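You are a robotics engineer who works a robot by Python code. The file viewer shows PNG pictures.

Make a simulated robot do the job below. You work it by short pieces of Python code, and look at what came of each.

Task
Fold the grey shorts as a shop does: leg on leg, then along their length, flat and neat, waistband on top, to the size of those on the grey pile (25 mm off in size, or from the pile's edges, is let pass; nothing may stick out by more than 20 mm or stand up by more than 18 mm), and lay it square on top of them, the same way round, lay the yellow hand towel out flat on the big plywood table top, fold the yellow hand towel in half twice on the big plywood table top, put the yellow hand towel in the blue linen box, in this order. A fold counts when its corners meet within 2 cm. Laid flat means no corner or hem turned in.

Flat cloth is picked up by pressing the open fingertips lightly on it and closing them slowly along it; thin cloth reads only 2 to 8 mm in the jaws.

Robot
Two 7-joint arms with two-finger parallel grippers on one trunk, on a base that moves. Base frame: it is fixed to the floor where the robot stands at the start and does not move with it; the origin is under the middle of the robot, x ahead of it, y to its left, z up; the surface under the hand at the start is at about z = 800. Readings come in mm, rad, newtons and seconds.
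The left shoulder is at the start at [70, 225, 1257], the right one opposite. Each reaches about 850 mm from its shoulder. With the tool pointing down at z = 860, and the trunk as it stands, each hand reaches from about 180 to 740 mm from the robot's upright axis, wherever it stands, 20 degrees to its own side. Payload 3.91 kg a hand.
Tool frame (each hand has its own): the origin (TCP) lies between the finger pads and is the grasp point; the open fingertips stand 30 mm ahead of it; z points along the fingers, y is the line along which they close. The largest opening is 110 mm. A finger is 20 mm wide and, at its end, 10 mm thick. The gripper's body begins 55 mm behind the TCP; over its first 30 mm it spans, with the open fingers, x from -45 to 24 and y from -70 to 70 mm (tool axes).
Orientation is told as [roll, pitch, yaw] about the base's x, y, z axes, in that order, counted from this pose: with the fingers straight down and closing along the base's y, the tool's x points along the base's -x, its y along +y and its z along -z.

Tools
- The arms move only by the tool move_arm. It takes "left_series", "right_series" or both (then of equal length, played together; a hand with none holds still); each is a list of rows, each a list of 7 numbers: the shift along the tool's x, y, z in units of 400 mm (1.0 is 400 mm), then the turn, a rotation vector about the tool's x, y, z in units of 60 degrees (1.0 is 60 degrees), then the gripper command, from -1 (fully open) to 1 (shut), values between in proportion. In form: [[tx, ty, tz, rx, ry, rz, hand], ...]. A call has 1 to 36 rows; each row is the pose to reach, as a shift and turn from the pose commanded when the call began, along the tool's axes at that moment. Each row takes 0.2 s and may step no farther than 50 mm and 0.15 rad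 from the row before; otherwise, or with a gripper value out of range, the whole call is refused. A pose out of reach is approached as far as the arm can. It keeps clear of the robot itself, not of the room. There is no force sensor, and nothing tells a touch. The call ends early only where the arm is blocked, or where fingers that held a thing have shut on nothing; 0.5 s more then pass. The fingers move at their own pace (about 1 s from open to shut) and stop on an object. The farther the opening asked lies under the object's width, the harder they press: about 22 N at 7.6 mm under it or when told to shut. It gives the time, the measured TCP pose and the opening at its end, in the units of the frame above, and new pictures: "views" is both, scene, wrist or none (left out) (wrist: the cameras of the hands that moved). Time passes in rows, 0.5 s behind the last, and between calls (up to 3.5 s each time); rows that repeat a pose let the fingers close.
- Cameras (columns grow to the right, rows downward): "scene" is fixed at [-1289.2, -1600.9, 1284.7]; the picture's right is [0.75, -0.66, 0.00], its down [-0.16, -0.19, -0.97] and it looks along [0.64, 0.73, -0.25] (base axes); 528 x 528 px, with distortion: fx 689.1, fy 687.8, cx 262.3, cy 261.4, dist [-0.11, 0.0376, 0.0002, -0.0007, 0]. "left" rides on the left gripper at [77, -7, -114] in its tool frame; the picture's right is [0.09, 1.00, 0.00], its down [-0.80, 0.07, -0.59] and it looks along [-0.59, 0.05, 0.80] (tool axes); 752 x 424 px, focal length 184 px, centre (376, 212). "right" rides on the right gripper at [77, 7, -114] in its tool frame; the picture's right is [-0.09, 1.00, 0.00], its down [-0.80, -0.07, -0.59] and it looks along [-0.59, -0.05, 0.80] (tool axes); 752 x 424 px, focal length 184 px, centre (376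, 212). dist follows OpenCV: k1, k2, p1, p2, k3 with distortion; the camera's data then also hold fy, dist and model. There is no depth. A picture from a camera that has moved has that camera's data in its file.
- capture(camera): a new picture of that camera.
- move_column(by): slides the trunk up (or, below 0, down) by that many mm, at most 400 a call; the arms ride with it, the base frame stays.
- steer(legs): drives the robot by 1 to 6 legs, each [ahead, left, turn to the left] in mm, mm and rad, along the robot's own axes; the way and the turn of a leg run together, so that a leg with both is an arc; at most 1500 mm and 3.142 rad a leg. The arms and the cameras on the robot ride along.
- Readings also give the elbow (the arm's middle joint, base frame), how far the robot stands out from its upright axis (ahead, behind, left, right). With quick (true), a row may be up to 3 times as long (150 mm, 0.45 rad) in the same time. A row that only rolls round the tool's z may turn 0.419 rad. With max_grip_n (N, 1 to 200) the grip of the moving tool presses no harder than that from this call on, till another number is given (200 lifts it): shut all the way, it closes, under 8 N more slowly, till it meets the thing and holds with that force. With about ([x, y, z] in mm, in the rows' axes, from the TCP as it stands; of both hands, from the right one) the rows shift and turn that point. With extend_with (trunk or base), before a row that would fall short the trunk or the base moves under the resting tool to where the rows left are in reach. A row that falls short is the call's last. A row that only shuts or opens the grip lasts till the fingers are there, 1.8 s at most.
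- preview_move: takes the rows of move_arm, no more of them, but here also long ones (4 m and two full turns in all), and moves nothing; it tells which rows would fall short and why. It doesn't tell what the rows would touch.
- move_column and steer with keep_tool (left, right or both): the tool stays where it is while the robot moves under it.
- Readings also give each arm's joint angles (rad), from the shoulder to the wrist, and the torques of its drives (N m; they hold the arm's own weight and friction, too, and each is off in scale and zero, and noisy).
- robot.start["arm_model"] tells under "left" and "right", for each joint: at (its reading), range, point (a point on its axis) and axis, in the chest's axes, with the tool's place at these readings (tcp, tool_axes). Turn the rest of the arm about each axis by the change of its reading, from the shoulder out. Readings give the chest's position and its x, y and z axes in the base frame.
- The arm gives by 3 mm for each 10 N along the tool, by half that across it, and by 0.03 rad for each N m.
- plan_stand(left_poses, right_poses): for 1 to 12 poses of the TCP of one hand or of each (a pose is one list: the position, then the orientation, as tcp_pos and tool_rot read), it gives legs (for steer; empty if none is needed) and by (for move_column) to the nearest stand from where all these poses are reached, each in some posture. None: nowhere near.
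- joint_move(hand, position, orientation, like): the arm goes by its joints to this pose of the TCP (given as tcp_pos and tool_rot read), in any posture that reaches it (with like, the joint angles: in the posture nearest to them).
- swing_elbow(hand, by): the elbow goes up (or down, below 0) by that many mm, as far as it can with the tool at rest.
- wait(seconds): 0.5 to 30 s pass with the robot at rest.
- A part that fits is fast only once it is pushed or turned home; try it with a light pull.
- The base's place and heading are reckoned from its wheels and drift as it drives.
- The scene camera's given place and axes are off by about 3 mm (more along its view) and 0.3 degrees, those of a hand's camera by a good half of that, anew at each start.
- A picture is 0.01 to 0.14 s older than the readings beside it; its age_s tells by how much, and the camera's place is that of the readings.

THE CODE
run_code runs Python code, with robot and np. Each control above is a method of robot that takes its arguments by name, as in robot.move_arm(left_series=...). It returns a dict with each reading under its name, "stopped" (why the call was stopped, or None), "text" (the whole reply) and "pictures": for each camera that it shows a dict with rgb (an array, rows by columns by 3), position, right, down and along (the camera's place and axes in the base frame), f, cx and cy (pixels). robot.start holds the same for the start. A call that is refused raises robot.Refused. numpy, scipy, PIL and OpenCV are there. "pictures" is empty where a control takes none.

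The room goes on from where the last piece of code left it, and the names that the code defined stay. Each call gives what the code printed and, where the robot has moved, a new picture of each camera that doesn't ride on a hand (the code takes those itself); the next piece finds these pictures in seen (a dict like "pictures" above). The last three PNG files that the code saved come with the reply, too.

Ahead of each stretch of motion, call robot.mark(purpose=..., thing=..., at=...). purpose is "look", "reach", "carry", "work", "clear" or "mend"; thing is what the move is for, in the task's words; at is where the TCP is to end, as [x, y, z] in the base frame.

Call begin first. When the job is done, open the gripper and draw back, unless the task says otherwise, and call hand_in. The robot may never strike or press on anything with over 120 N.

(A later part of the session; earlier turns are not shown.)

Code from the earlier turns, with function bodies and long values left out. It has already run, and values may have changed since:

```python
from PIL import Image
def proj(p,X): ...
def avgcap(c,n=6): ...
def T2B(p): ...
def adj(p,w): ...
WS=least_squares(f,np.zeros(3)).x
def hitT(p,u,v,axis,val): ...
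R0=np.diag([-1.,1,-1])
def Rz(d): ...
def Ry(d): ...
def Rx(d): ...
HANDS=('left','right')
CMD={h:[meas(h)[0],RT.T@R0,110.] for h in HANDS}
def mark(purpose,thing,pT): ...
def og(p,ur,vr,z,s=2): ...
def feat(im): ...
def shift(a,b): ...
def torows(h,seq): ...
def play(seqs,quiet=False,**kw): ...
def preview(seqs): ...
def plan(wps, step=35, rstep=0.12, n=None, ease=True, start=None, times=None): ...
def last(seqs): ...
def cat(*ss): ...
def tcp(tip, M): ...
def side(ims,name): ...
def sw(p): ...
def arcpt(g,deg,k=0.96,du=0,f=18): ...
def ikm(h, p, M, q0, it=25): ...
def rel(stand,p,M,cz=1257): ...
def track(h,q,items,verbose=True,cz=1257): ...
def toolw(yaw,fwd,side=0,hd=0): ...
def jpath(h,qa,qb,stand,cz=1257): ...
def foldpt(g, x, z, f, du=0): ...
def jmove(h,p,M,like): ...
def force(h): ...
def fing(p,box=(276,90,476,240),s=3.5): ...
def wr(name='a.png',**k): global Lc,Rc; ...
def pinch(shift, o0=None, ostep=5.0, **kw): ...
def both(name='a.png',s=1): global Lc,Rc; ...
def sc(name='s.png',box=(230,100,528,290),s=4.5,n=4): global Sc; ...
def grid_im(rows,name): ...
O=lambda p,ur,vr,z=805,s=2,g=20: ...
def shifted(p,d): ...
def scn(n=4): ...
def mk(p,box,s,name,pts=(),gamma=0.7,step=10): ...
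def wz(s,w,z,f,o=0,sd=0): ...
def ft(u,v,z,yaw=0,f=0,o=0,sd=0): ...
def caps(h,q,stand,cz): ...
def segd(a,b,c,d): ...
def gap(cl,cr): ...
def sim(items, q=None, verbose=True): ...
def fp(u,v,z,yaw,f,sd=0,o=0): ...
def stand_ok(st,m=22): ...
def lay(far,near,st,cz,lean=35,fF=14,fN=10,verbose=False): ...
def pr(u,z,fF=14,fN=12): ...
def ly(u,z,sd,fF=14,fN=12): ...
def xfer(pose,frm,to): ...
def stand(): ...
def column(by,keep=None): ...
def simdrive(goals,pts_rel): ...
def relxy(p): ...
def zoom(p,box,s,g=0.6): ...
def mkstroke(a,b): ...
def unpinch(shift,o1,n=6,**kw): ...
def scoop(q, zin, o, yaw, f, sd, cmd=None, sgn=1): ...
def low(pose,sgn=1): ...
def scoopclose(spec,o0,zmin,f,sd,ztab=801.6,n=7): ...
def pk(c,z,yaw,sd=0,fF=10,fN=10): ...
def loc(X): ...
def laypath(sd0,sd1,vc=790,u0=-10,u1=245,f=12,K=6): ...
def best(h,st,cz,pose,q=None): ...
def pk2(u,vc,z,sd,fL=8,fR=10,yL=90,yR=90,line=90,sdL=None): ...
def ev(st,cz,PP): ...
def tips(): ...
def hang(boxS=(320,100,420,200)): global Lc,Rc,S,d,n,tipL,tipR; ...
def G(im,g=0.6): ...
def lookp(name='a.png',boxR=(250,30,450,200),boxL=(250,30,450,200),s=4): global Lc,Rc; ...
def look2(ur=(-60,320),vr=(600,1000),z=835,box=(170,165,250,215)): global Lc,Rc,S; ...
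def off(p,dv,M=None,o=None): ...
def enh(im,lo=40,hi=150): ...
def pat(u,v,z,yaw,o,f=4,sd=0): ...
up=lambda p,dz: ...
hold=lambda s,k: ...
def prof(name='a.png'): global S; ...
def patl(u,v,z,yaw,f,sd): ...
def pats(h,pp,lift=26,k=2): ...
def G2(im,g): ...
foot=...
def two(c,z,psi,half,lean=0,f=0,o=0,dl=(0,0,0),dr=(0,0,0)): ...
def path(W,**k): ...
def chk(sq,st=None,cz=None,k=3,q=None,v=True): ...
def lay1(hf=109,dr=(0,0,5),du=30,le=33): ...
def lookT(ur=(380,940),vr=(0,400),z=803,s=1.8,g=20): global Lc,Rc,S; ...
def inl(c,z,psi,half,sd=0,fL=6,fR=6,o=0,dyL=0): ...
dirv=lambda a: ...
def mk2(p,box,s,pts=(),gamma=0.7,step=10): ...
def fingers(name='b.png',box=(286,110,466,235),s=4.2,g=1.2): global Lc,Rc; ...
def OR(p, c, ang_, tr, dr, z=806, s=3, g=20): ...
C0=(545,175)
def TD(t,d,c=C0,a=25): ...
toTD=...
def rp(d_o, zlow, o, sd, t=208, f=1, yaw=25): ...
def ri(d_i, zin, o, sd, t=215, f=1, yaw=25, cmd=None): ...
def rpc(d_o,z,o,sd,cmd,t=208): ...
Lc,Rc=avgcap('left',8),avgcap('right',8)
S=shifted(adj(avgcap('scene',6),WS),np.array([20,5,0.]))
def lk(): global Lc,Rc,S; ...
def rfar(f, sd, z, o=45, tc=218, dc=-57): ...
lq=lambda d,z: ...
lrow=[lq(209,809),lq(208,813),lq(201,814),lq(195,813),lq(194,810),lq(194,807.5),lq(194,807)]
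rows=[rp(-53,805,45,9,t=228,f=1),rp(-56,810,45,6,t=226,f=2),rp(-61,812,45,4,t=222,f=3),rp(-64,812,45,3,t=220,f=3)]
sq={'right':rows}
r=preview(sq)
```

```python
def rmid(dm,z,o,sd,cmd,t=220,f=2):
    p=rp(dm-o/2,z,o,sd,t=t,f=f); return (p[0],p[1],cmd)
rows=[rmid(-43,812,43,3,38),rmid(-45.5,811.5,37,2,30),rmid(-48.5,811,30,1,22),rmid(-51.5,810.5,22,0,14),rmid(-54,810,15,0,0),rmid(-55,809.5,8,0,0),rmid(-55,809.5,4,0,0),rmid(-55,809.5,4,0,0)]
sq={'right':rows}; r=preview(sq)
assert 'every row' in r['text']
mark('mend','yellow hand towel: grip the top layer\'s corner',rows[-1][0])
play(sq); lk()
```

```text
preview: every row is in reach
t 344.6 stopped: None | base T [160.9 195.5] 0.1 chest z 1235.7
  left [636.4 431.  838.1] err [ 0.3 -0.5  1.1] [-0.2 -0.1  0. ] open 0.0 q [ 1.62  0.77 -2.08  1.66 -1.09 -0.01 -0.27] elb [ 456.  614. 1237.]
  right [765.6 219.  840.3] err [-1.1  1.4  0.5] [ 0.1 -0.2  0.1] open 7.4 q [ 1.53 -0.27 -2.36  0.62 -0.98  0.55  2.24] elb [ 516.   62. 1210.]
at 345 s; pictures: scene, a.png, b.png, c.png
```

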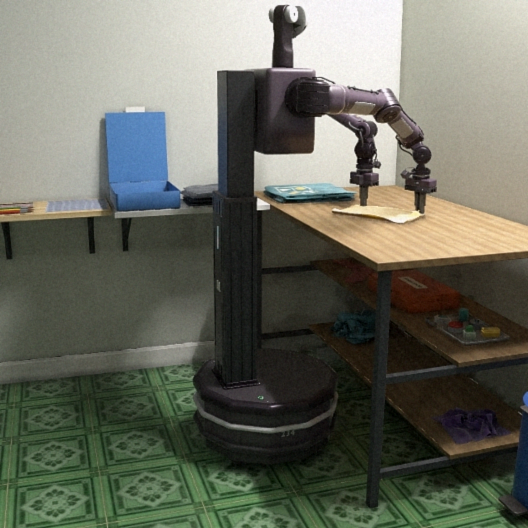

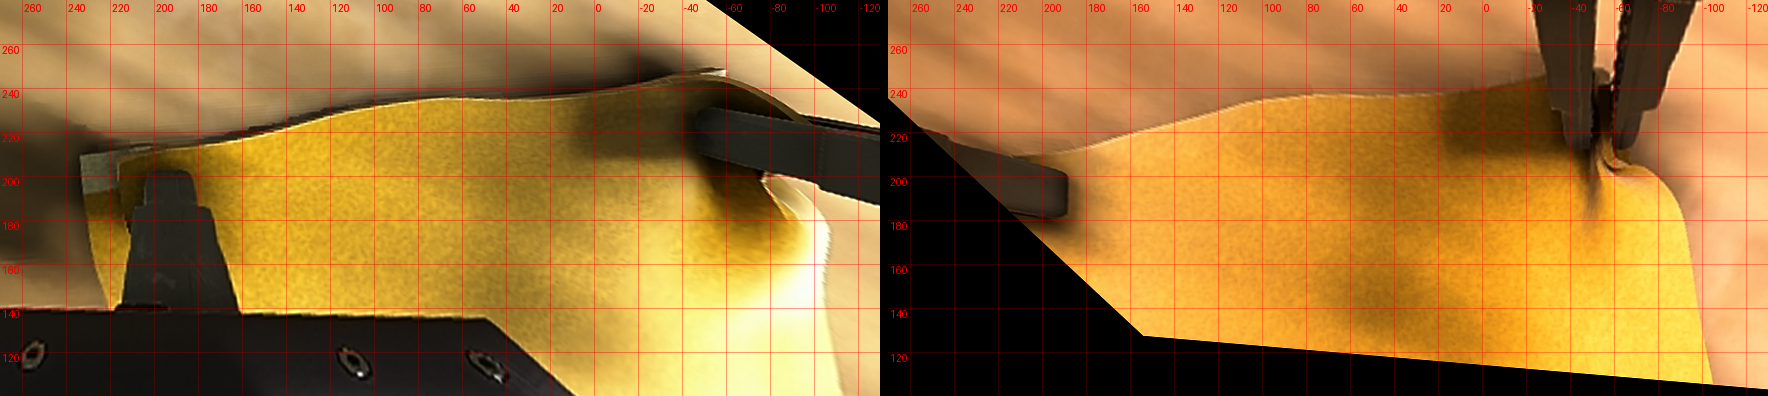

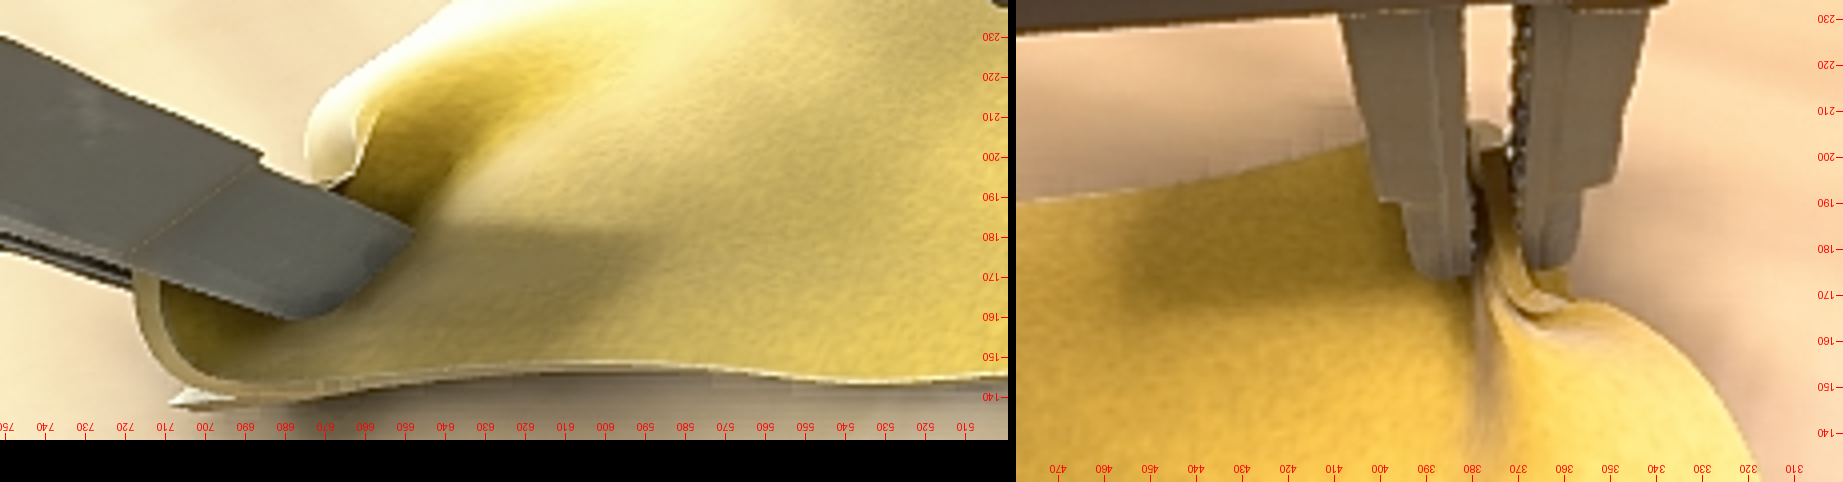

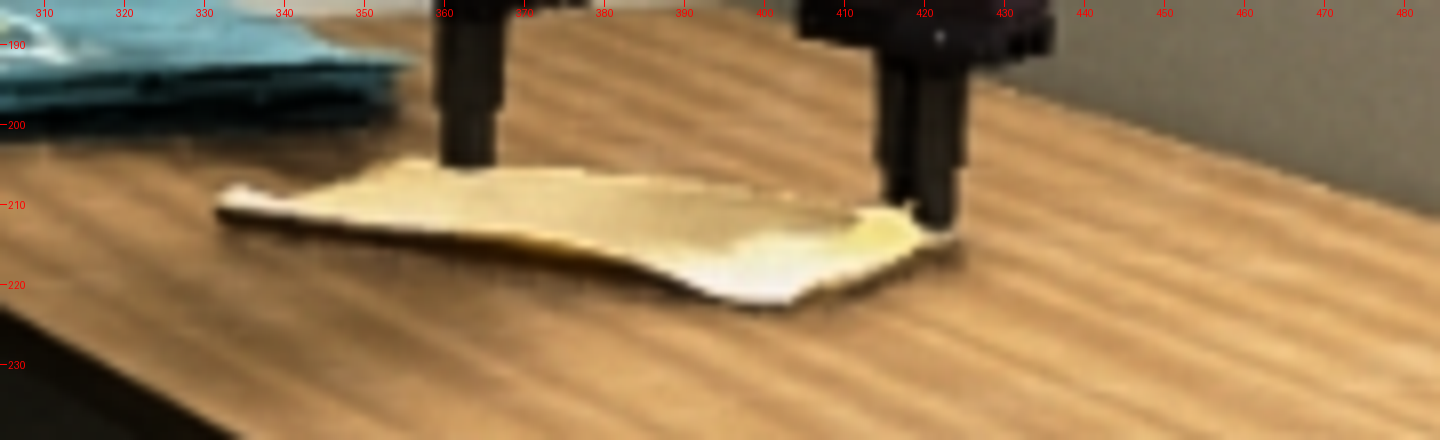

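```python
def rt(t,d,z,sd,o=0,f=3,yaw=25): return ft(*TD(t,d),z,yaw,f,o,sd)
W=[rt(218,-50,826,2),rt(207,-28,852,5),rt(192,2,858,6),rt(176,28,842,6),rt(168,40,821,5)]
sq=plan({'right':W},step=22); r=preview(sq); print(len(sq['right']))
```

```text
preview: every row is in reach
8
at 345 s; pictures: scene
```

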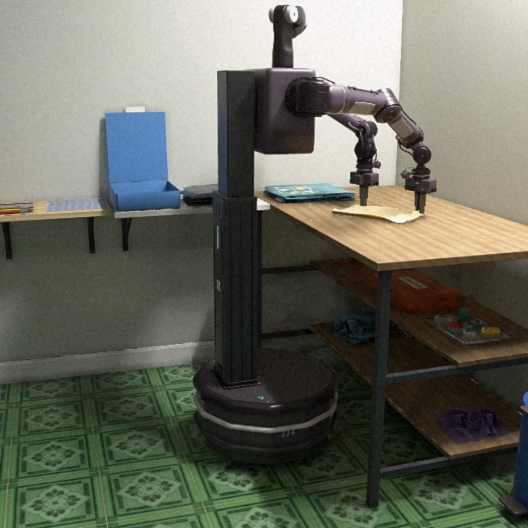

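```python
sq=plan({'right':W},step=17)
mark('mend','yellow hand towel: turn the top corner back',W[-1][0])
play(sq)
def lk(tr=(60,280),dr=(-130,270)):
    global Lc,Rc,S
    Lc,Rc=avgcap('left',6),avgcap('right',6)
    side([G2(OR(Lc,C0,25,tr,dr,z=806,s=2.2),1.5),G2(OR(Rc,C0,25,tr,dr,z=806,s=2.2),1.3)],'a.png')
    side([Image.fromarray(Lc['rgb']).rotate(180),Image.fromarray(Rc['rgb']).rotate(180)],'b.png')
    S=shifted(adj(avgcap('scene',6),WS),np.array([20,5,0.])); mk(S,(305,185,485,240),8,'c.png',gamma=1.6)
lk()
```

```text
t 347.2 stopped: None | base T [160.9 195.5] 0.1 chest z 1239.0
  left [636.2 431.3 837.9] err [ 0.1 -0.3  0.9] [-0.1 -0.2  0. ] open 0.0 q [ 1.62  0.76 -2.09  1.66 -1.08 -0.01 -0.27] elb [ 458.  613. 1240.]
  right [678.  279.2 852.4] err [-2. -0.  1.] [ 0.  -0.1  0.2] open 6.2 q [ 1.55 -0.12 -2.02  1.05 -1.06  0.22  2.38] elb [ 526.   25. 1224.]
at 347 s; pictures: scene, a.png, b.png, c.png
```

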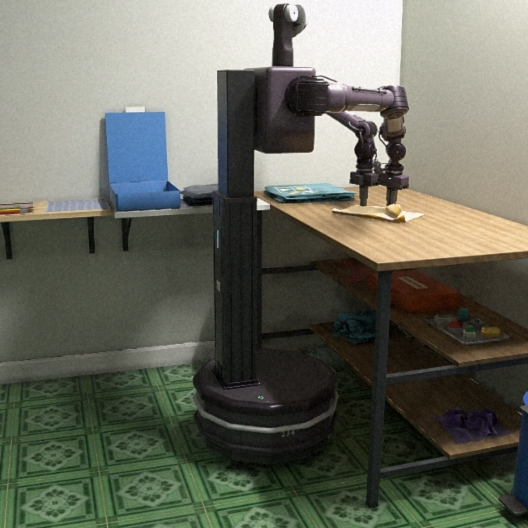

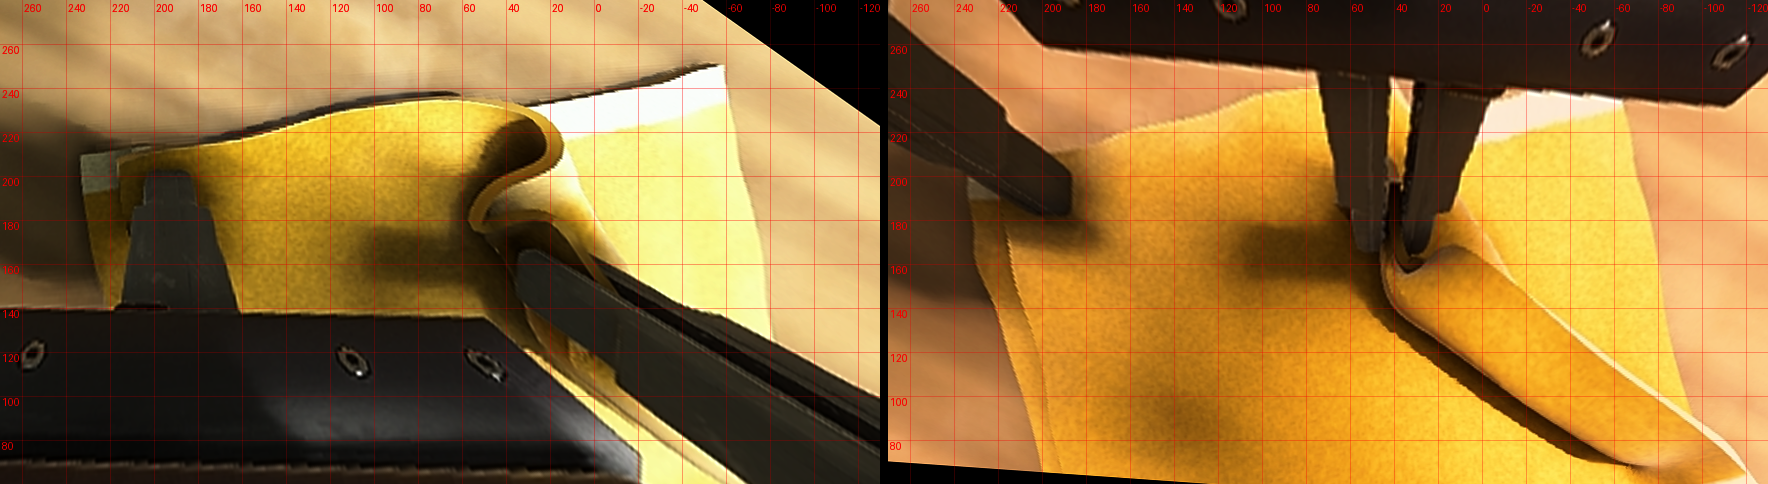

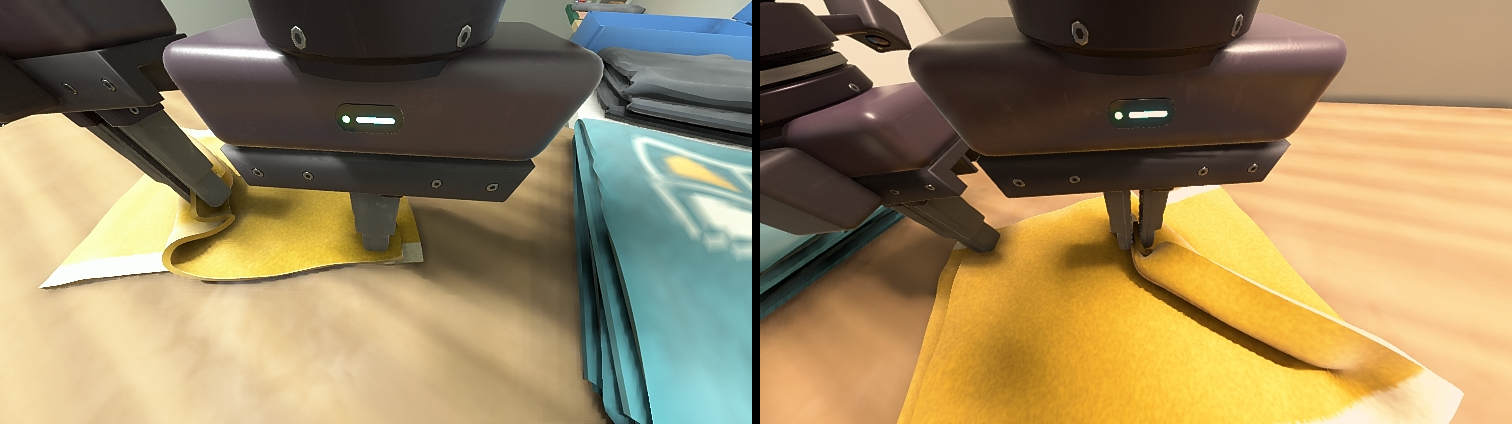

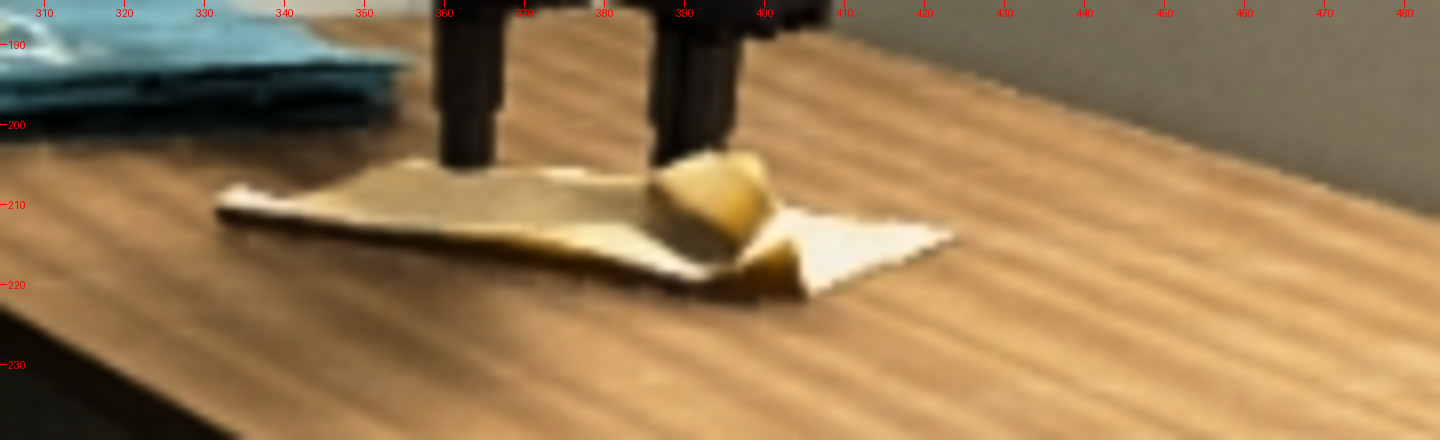

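```python
s1={'right':[rt(168,41,821,5,14),rt(168,44,822,5,26),rt(168,46,828,5,32)]}
W=[rt(170,42,858,5,32),rt(195,5,866,4,20),rt(222,-36,835,2,4,f=2),rt(224,-40,808,0,0,f=1),rt(224,-40,800.5,0,0,f=1)]
s2=plan({'right':W},step=24,start={'right':s1['right'][-1]},times=[2,2,2.5,2,1.5],n=11)
sq=cat(s1,s2); r=preview(sq); assert 'every row' in r['text']
mark('mend','yellow hand towel: pin the lower layer',W[-1][0])
play(sq); lk()
```

```text
preview: every row is in reach
t 350.8 stopped: None | base T [160.9 195.4] 0.1 chest z 1235.6
  left [635.9 431.4 838. ] err [-0.2 -0.2  1. ] [-0.1 -0.2  0. ] open 0.0 q [ 1.62  0.76 -2.09  1.67 -1.08 -0.01 -0.26] elb [ 458.  614. 1238.]
  right [764.  234.1 834. ] err [-0.5  0.9  3.3] [-0.1 -0.   0.2] open 0.0 q [ 1.5  -0.37 -2.54  0.53 -0.88  0.72  2.35] elb [ 505.   87. 1201.]
at 351 s; pictures: scene, a.png, b.png, c.png
```

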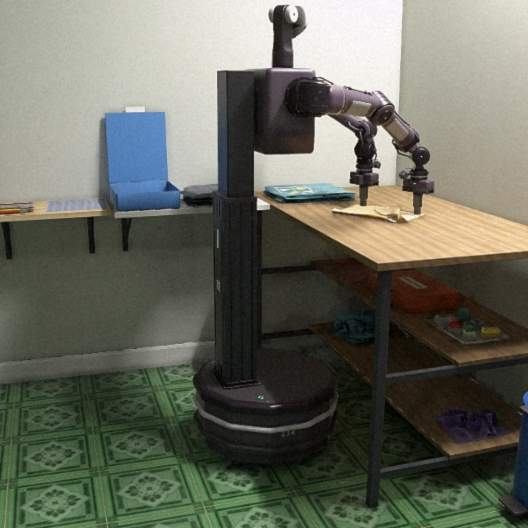

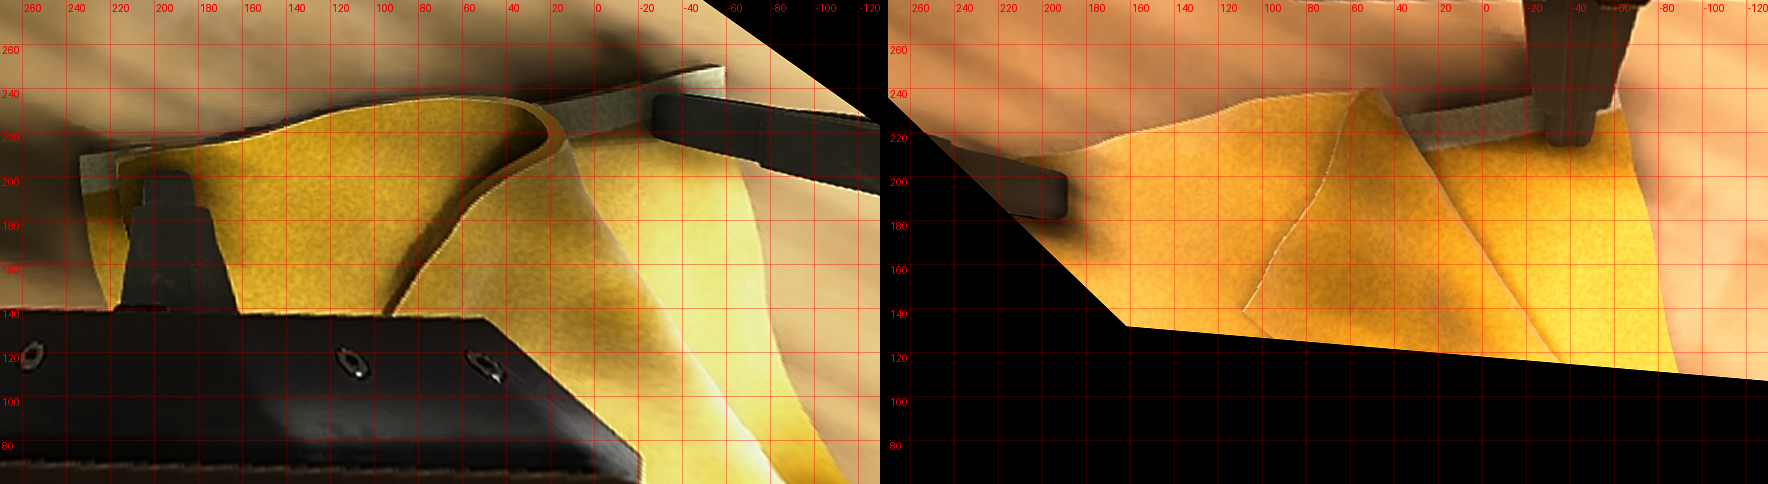

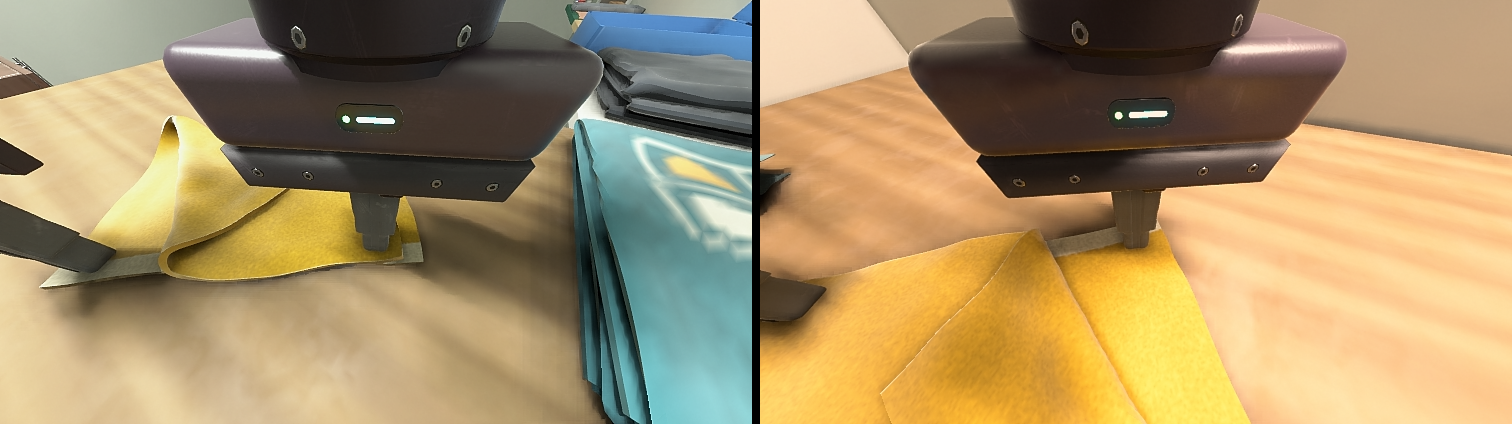

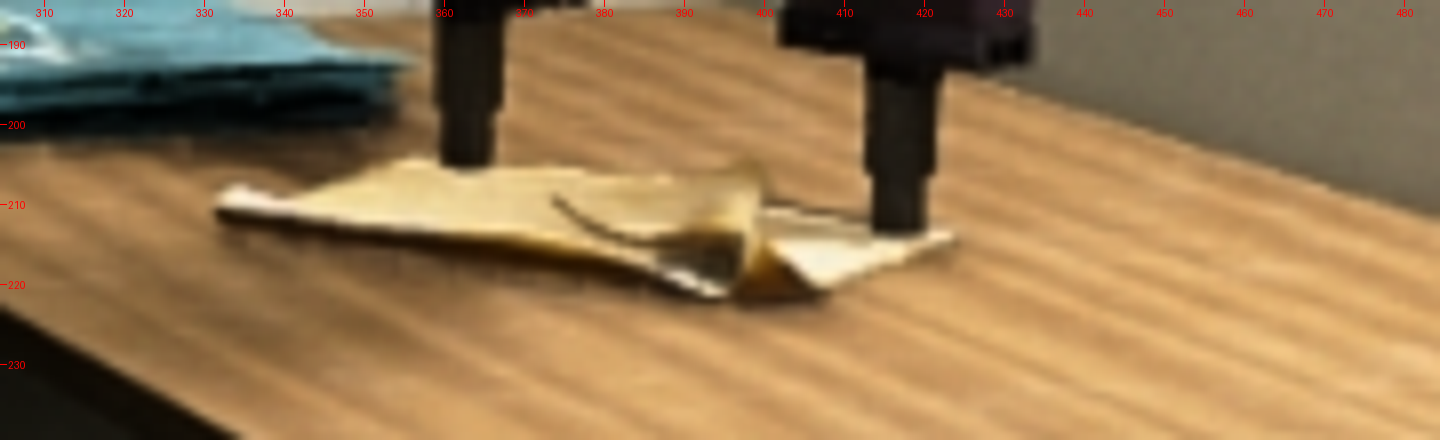

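```python
s2={'left':[lq(194+x,806.9) for x in (2,5,8,11,14,17,20)]}
r=preview(s2); assert 'every row' in r['text']
mark('mend','yellow hand towel: slide the top layer over the lower one',s2['left'][-1][0])
play(s2); lk()
```

```text
preview: every row is in reach
t 352.7 stopped: None | base T [160.9 195.4] 0.1 chest z 1235.5
  left [628.2 448.6 837.9] err [ 0.5 -1.1  1. ] [-0.3 -0.1  0. ] open 0.0 q [ 1.63  0.82 -2.1   1.7  -1.08 -0.02 -0.3 ] elb [ 445.  627. 1239.]
  right [763.9 234.2 834. ] err [-0.5  1.   3.3] [-0.   0.   0.2] open 0.0 q [ 1.5  -0.37 -2.54  0.53 -0.88  0.72  2.35] elb [ 505.   87. 1201.]
at 353 s; pictures: scene, a.png, b.png, c.png
```

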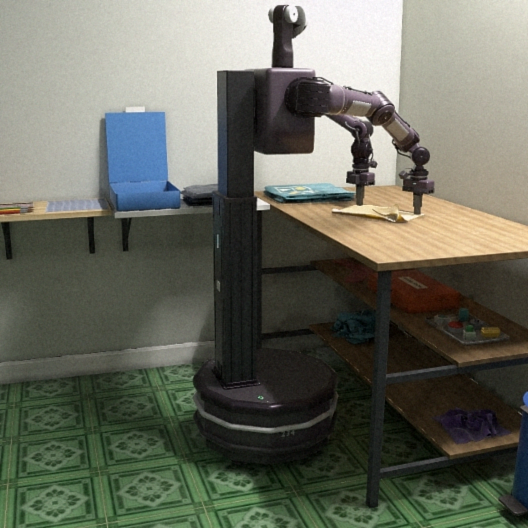

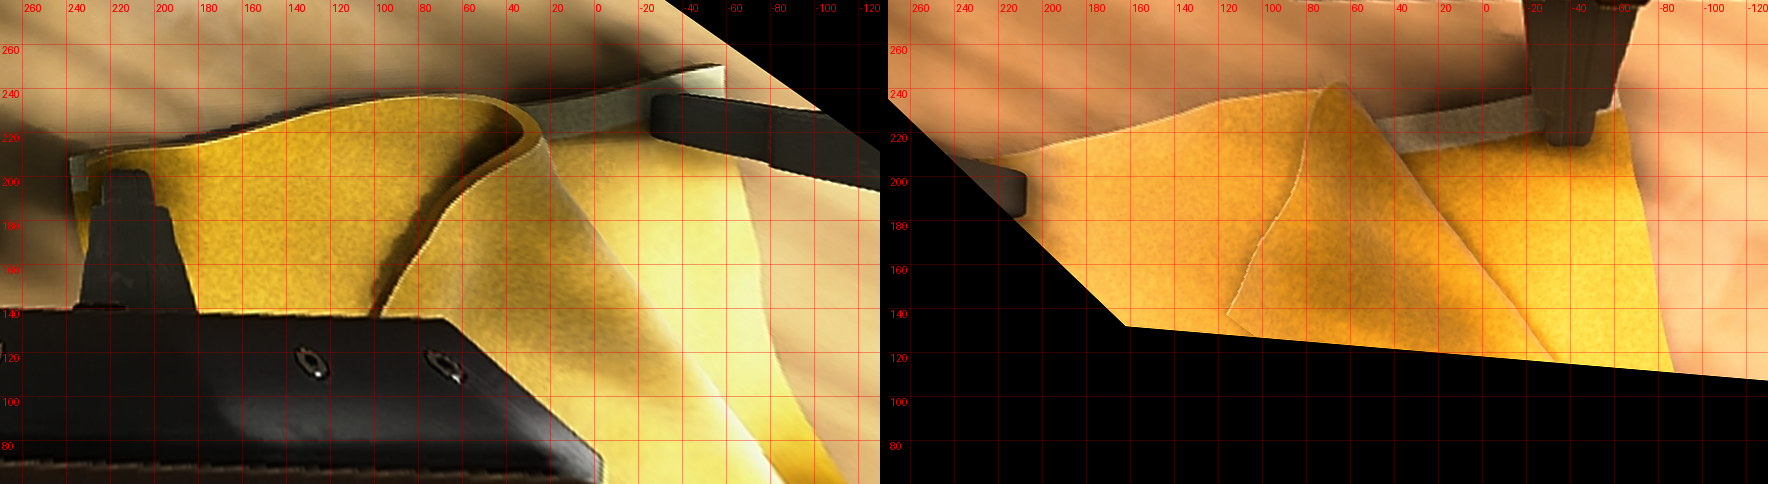

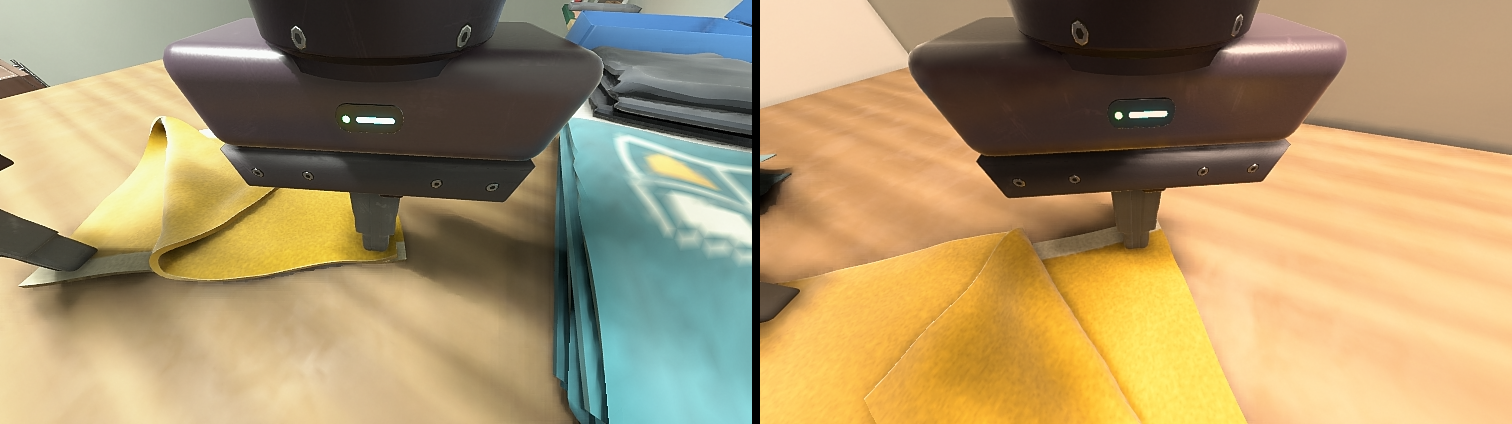

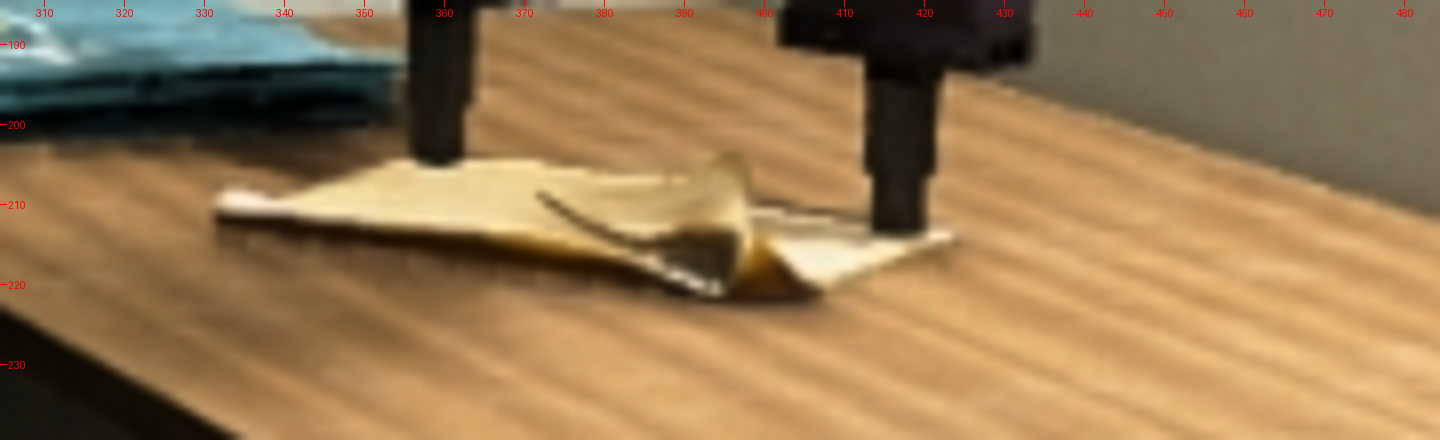

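```python
s2={'left':[lq(214+x,806.8) for x in (2,4.5,7,8.5)]}
mark('mend','yellow hand towel: slide the top layer over the lower one',s2['left'][-1][0])
play(s2); lk(dr=(-120,280))
```

```text
t 353.6 stopped: None | base T [160.9 195.4] 0.1 chest z 1235.5
  left [624.3 456.5 837.9] err [ 0.3 -0.8  1.1] [-0.2 -0.1  0. ] open 0.0 q [ 1.64  0.85 -2.11  1.71 -1.08 -0.02 -0.31] elb [ 440.  632. 1240.]
  right [763.9 234.2 834.1] err [-0.5  1.   3.4] [-0.   0.   0.2] open 0.0 q [ 1.5  -0.37 -2.54  0.53 -0.88  0.72  2.35] elb [ 505.   87. 1201.]
at 354 s; pictures: scene, a.png, b.png, c.png
```

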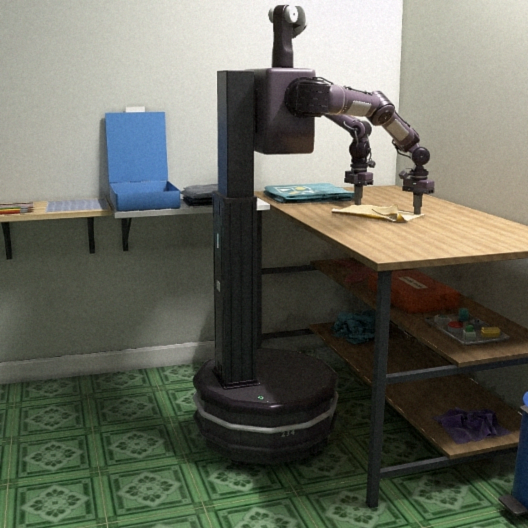

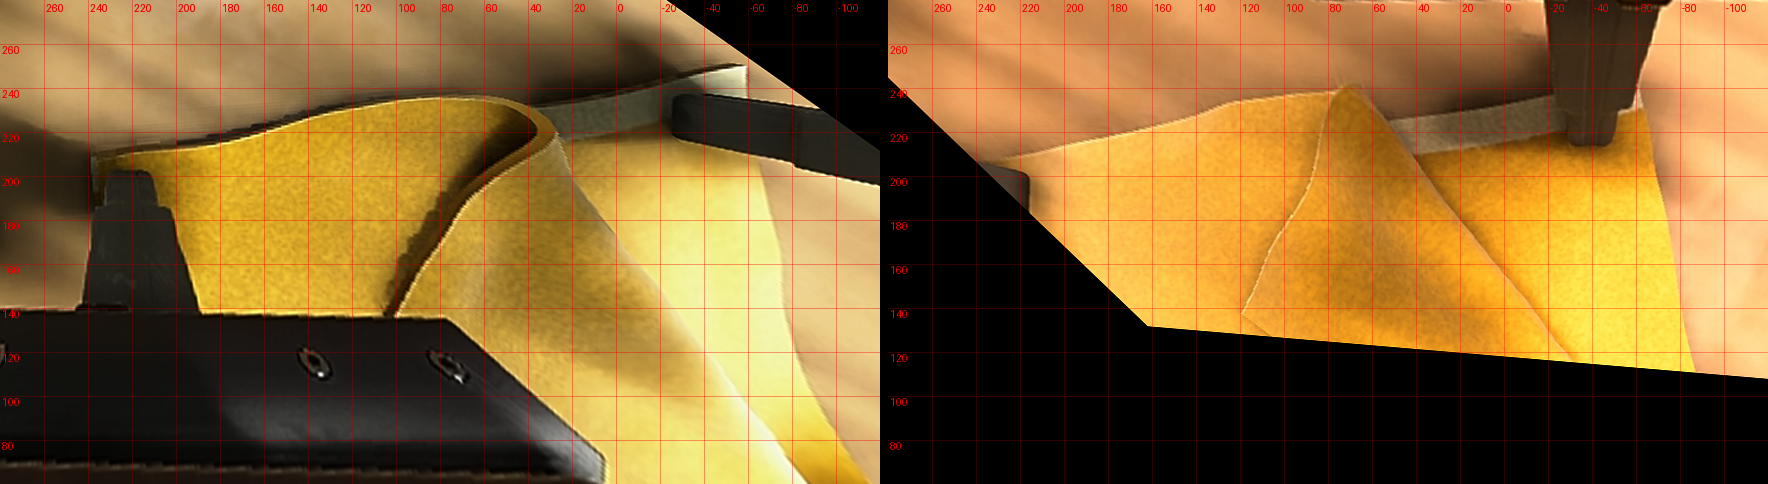

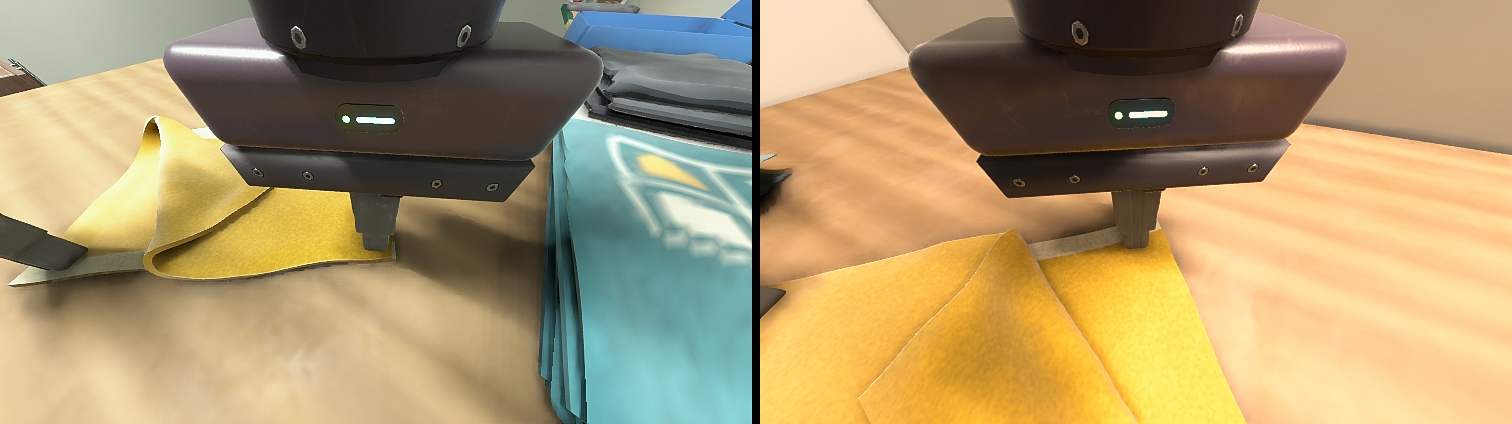

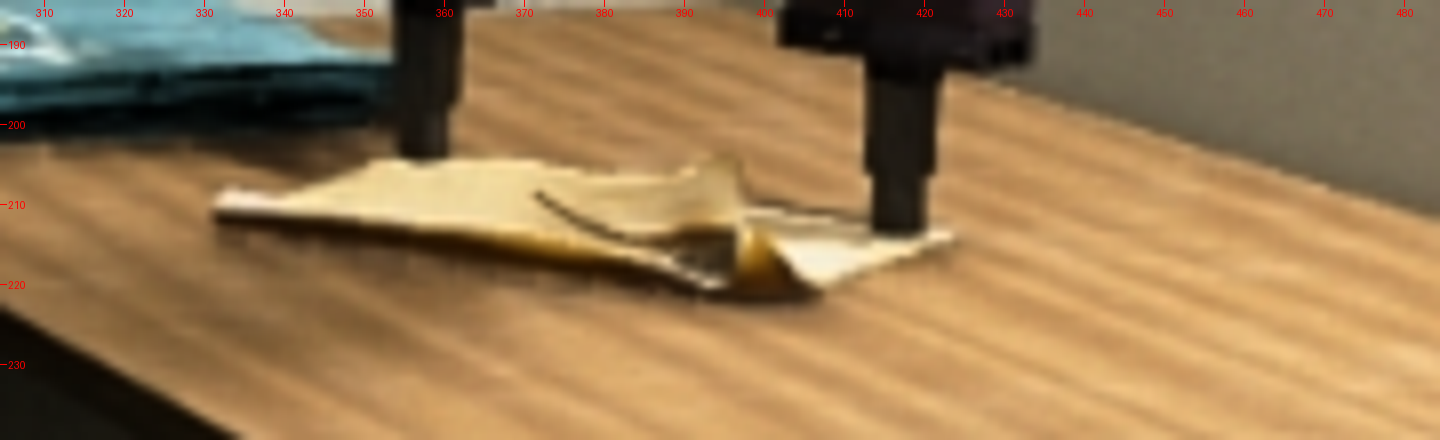

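```python
Lc,Rc=avgcap('left',10),avgcap('right',10)
side([mk2(Lc,(450,130,640,320),5,gamma=1.0).rotate(180)],'a.png')
side([mk2(Rc,(460,0,680,210),4.6,gamma=1.2).rotate(180)],'b.png')
side([G2(OR(Lc,C0,25,(-40,280),(-170,280),z=810,s=2.2),1.5)],'c.png')
```

```text
at 354 s; pictures: a.png, b.png, c.png
```

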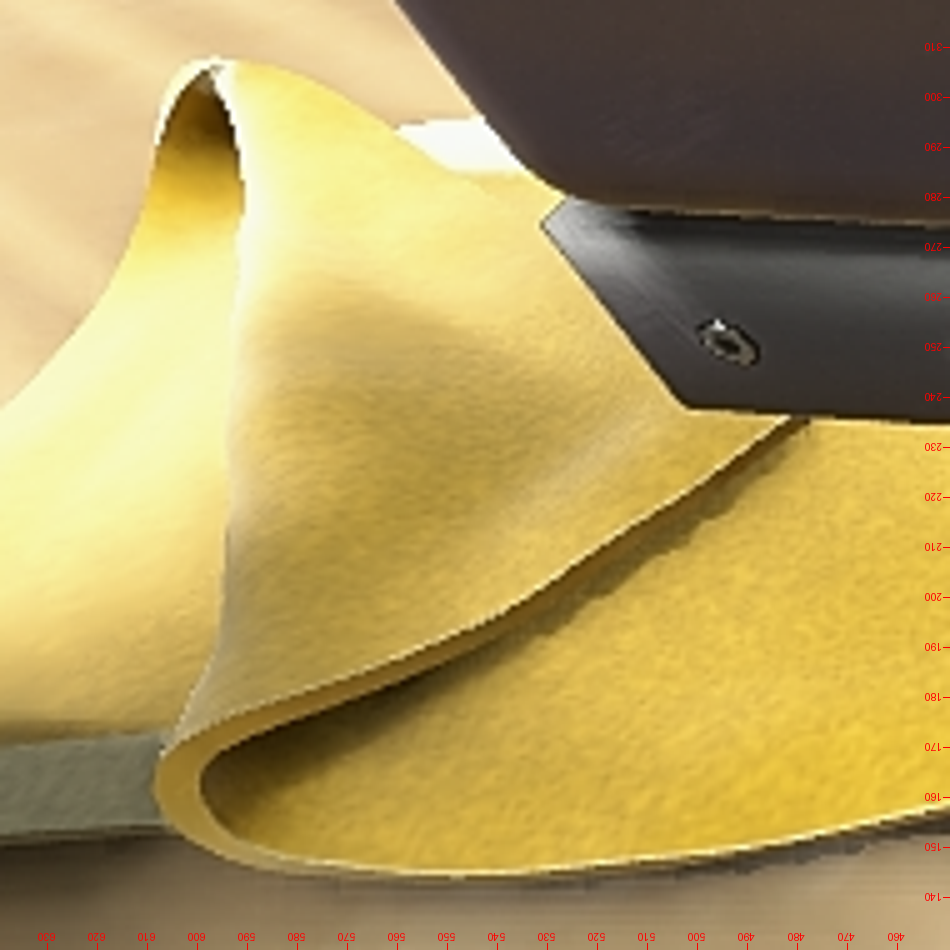

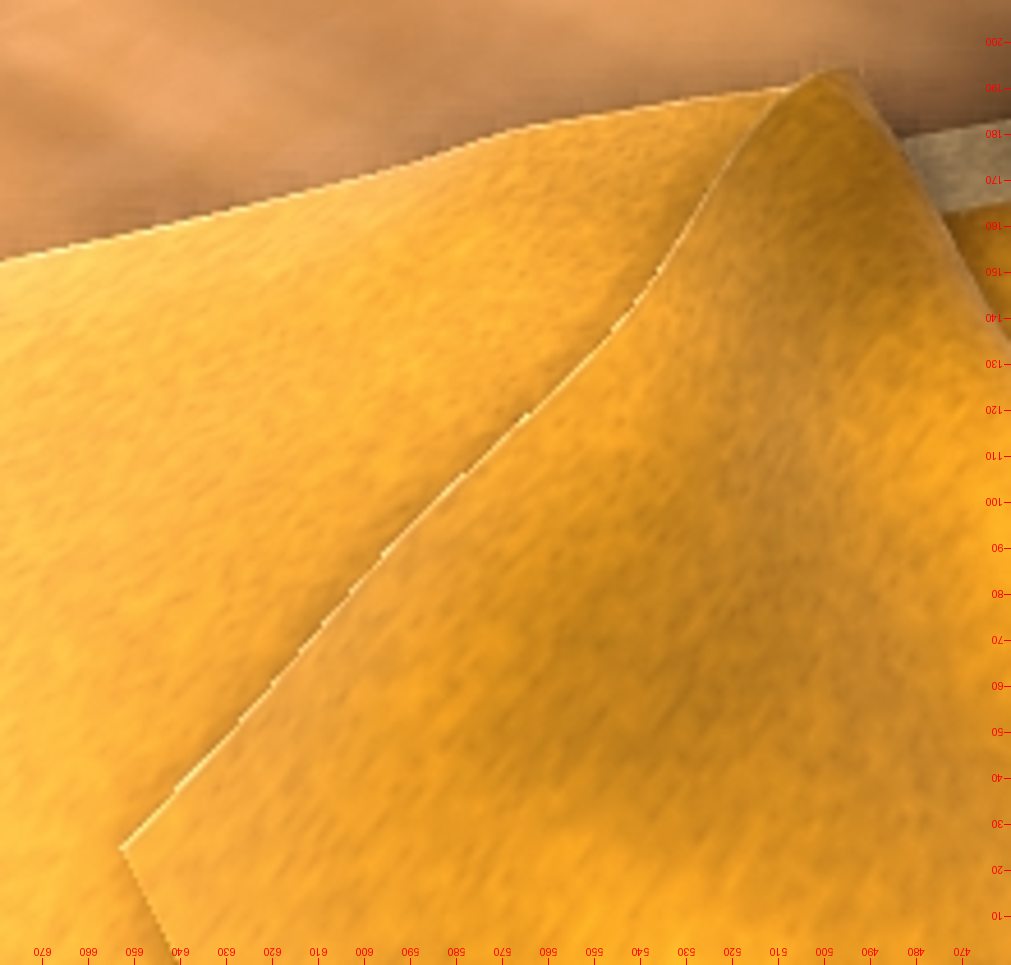

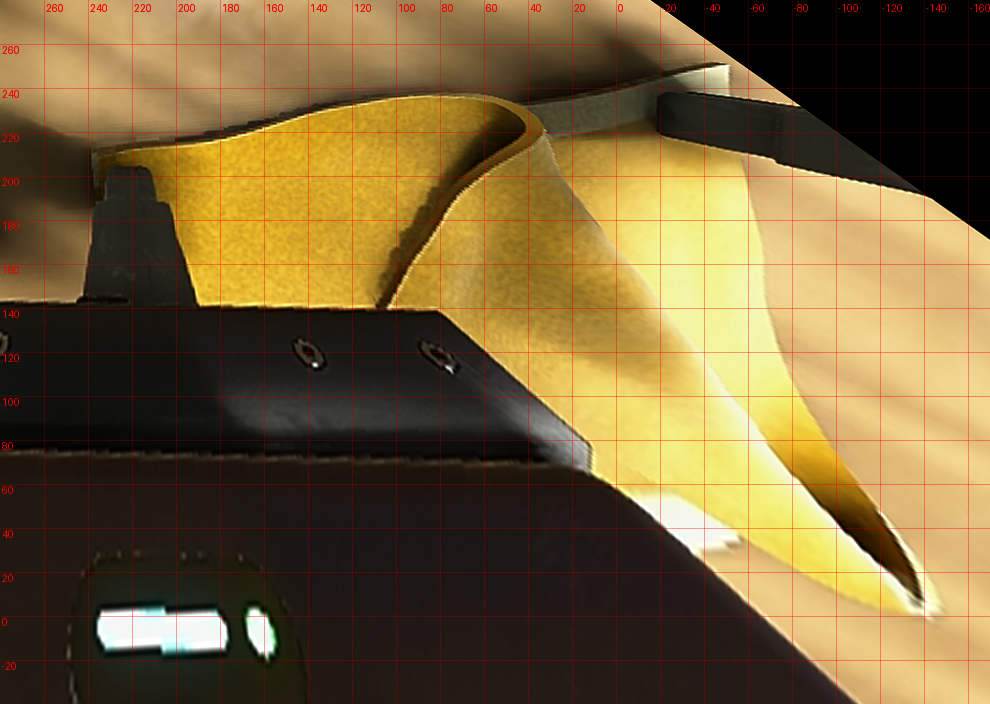

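```python
Lp=np.array([(480,237),(490,229.5),(505,219.5),(520,210.5),(535,200),(545,195),(560,188.5),(575,183),(590,178.5),(600,174)],float)
Rp=np.array([(652.5,25),(640,38),(627,52.5),(614,67.5),(596,88.5),(578,106),(564,119),(546,137),(536,150),(528,162),(519,177),(510,188),(502,193)],float)
from scipy.interpolate import interp1d
Rd=interp1d(np.arange(len(Rp)),Rp,axis=0)(np.linspace(0,len(Rp)-1,600))
for px in Lp:
    best_=None
    for z in np.arange(804,850,0.25):
        P=hitT(Lc,*px,2,z); q=proj(Rc,T2B(P)); e=np.min(np.linalg.norm(Rd-q,axis=1))
        if best_ is None or e<best_[0]: best_=(e,P)
    print(px,round(best_[0],2),toTD(best_[1][:2]).round(1),best_[1][2])
print('corner',[toTD(hitT(Rc,652.5,25,2,z)[:2]).round(1) for z in (812,815,818)], 'side',[toTD(hitT(Rc,641,0,2,z)[:2]).round(1) for z in (812,815)])
# the top layer's own hem, for the height of a layer lying flat
```

```text
[480. 237.] 0.21 [141.7 108.5] 813.75
[490.  229.5] 0.1 [152.9 103.1] 814.25
[505.  219.5] 0.28 [167.4  95.5] 815.5
[520.  210.5] 0.21 [178.9  87.3] 816.0
[535. 200.] 0.1 [190.8  80.2] 816.0
[545. 195.] 0.09 [197.3  76.5] 817.75
[560.  188.5] 0.3 [205.8  71.7] 821.0
[575. 183.] 0.26 [212.9  67.4] 824.5
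[590.  178.5] 0.12 [218.5  62.6] 827.5
[600. 174.] 0.14 [222.7  59. ] 828.25
corner [array([137.7, 112.6]), array([137.8, 109.4]), array([138. , 106.2])] side [array([127.8,  99.8]), array([128.2,  96.9])]
at 354 s; pictures: none, as the robot has not moved
```

```python
def TP(t,d,z,yaw,sd=0,f=0,o=0): return fp(*TD(t,d),z,yaw,f,sd,o)
PP=[{'left':TP(132,92,812,258),'right':TP(45,-150,870,37)},
    {'left':TP(190,20,900,238),'right':TP(45,-150,870,37)},
    {'left':TP(236,-45,808,217,-8),'right':TP(45,-105,808,37,8)},
    {'left':TP(236,-45,808,217,10),'right':TP(45,-105,808,37,-10)},
    {'left':TP(215,90,950,217),'right':TP(28,35,950,37)},
    {'left':TP(193,225,818,217,15),'right':TP(10,178,818,37,-15)}]
for p in PP: print([p[h][1][:,2].round(2) for h in HANDS],[p[h][0].round(0) for h in HANDS])
res=[]
for u in (161,200,240):
  for v in (195,260,320):
    for hd in (0,-15,-30):
      if not stand_ok((u,v,hd)): continue
      for cz in (1170,1236):
        res.append((ev((u,v,hd),cz,PP),(u,v,hd),cz))
res.sort(key=lambda x:-x[0][0])
for r in res[:10]: print(r)
print([r for r in res if r[1]==(161,195,0)])
```

```text
[array([ 0.,  0., -1.]), array([ 0.,  0., -1.])] [array([626., 314., 842.]), array([649.,  58., 900.])]
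[array([ 0.,  0., -1.]), array([ 0.,  0., -1.])] [array([709., 273., 930.]), array([649.,  58., 900.])]
[array([-0.08,  0.11, -0.99]), array([-0.08,  0.11, -0.99])] [array([780., 231., 838.]), array([633.,  96., 838.])]
[array([ 0.1 , -0.14, -0.98]), array([ 0.1 , -0.14, -0.98])] [array([775., 238., 838.]), array([627., 103., 838.])]
[array([ 0.,  0., -1.]), array([ 0.,  0., -1.])] [array([702., 347., 980.]), array([556., 219., 980.])]
[array([ 0.16, -0.21, -0.97]), array([ 0.16, -0.21, -0.97])] [array([620., 467., 847.]), array([474., 347., 847.])]
((np.float64(-0.08), array([ 0.37,  0.35, -0.08,  0.43,  0.3 ,  0.37]), array([0.33, 0.33, 0.4 , 0.35, 0.44, 0.02])), (161, 320, -15), 1170)
((np.float64(-0.1), array([ 0.41,  0.39, -0.07,  0.45,  0.34,  0.42]), array([0.3 , 0.3 , 0.37, 0.31, 0.32, 0.  ])), (200, 260, 0), 1170)
((np.float64(-0.1), array([0.37, 0.36, 0.23, 0.45, 0.32, 0.25]), array([0.35, 0.35, 0.4 , 0.36, 0.45, 0.  ])), (200, 320, -15), 1170)
((np.float64(-0.1), array([0.39, 0.38, 0.19, 0.46, 0.33, 0.37]), array([0.38, 0.38, 0.41, 0.36, 0.42, 0.  ])), (200, 320, -15), 1236)
((np.float64(-0.15), array([0.24, 0.19, 0.31, 0.45, 0.23, 0.23]), array([ 0.27,  0.27,  0.24,  0.14,  0.01, -0.05])), (240, 195, -30), 1236)
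((np.float64(-0.16), array([ 0.41,  0.37, -0.16,  0.42,  0.36,  0.5 ]), array([0.34, 0.34, 0.41, 0.34, 0.34, 0.02])), (200, 260, 0), 1236)
((np.float64(-0.16), array([0.4 , 0.37, 0.29, 0.45, 0.32, 0.12]), array([ 0.36,  0.36,  0.4 ,  0.34,  0.38, -0.06])), (240, 320, -15), 1170)
((np.float64(-0.17), array([0.39, 0.39, 0.3 , 0.47, 0.35, 0.25]), array([ 0.37,  0.37,  0.42,  0.36,  0.4 , -0.07])), (240, 320, -15), 1236)
((np.float64(-0.19), array([0.42, 0.4 , 0.05, 0.47, 0.37, 0.42]), array([ 0.32,  0.32,  0.42,  0.33,  0.23, -0.09])), (240, 260, 0), 1236)
((np.float64(-0.31), array([ 0.4 ,  0.36, -0.31,  0.33,  0.33,  0.44]), array([0.3 , 0.3 , 0.38, 0.32, 0.41, 0.06])), (161, 260, 0), 1170)
[((np.float64(-0.34), array([ 0.4 ,  0.36, -0.31,  0.46,  0.33,  0.51]), array([ 0.36,  0.36,  0.43,  0.34,  0.37, -0.24])), (161, 195, 0), 1236), ((np.float64(-1.68), array([ 0.37,  0.35, -0.14, -0.29, -1.29, -1.68]), array([ 0.35,  0.35,  0.42,  0.33,  0.36, -0.24])), (161, 195, 0), 1170)]
at 354 s; pictures: none, as the robot has not moved
```

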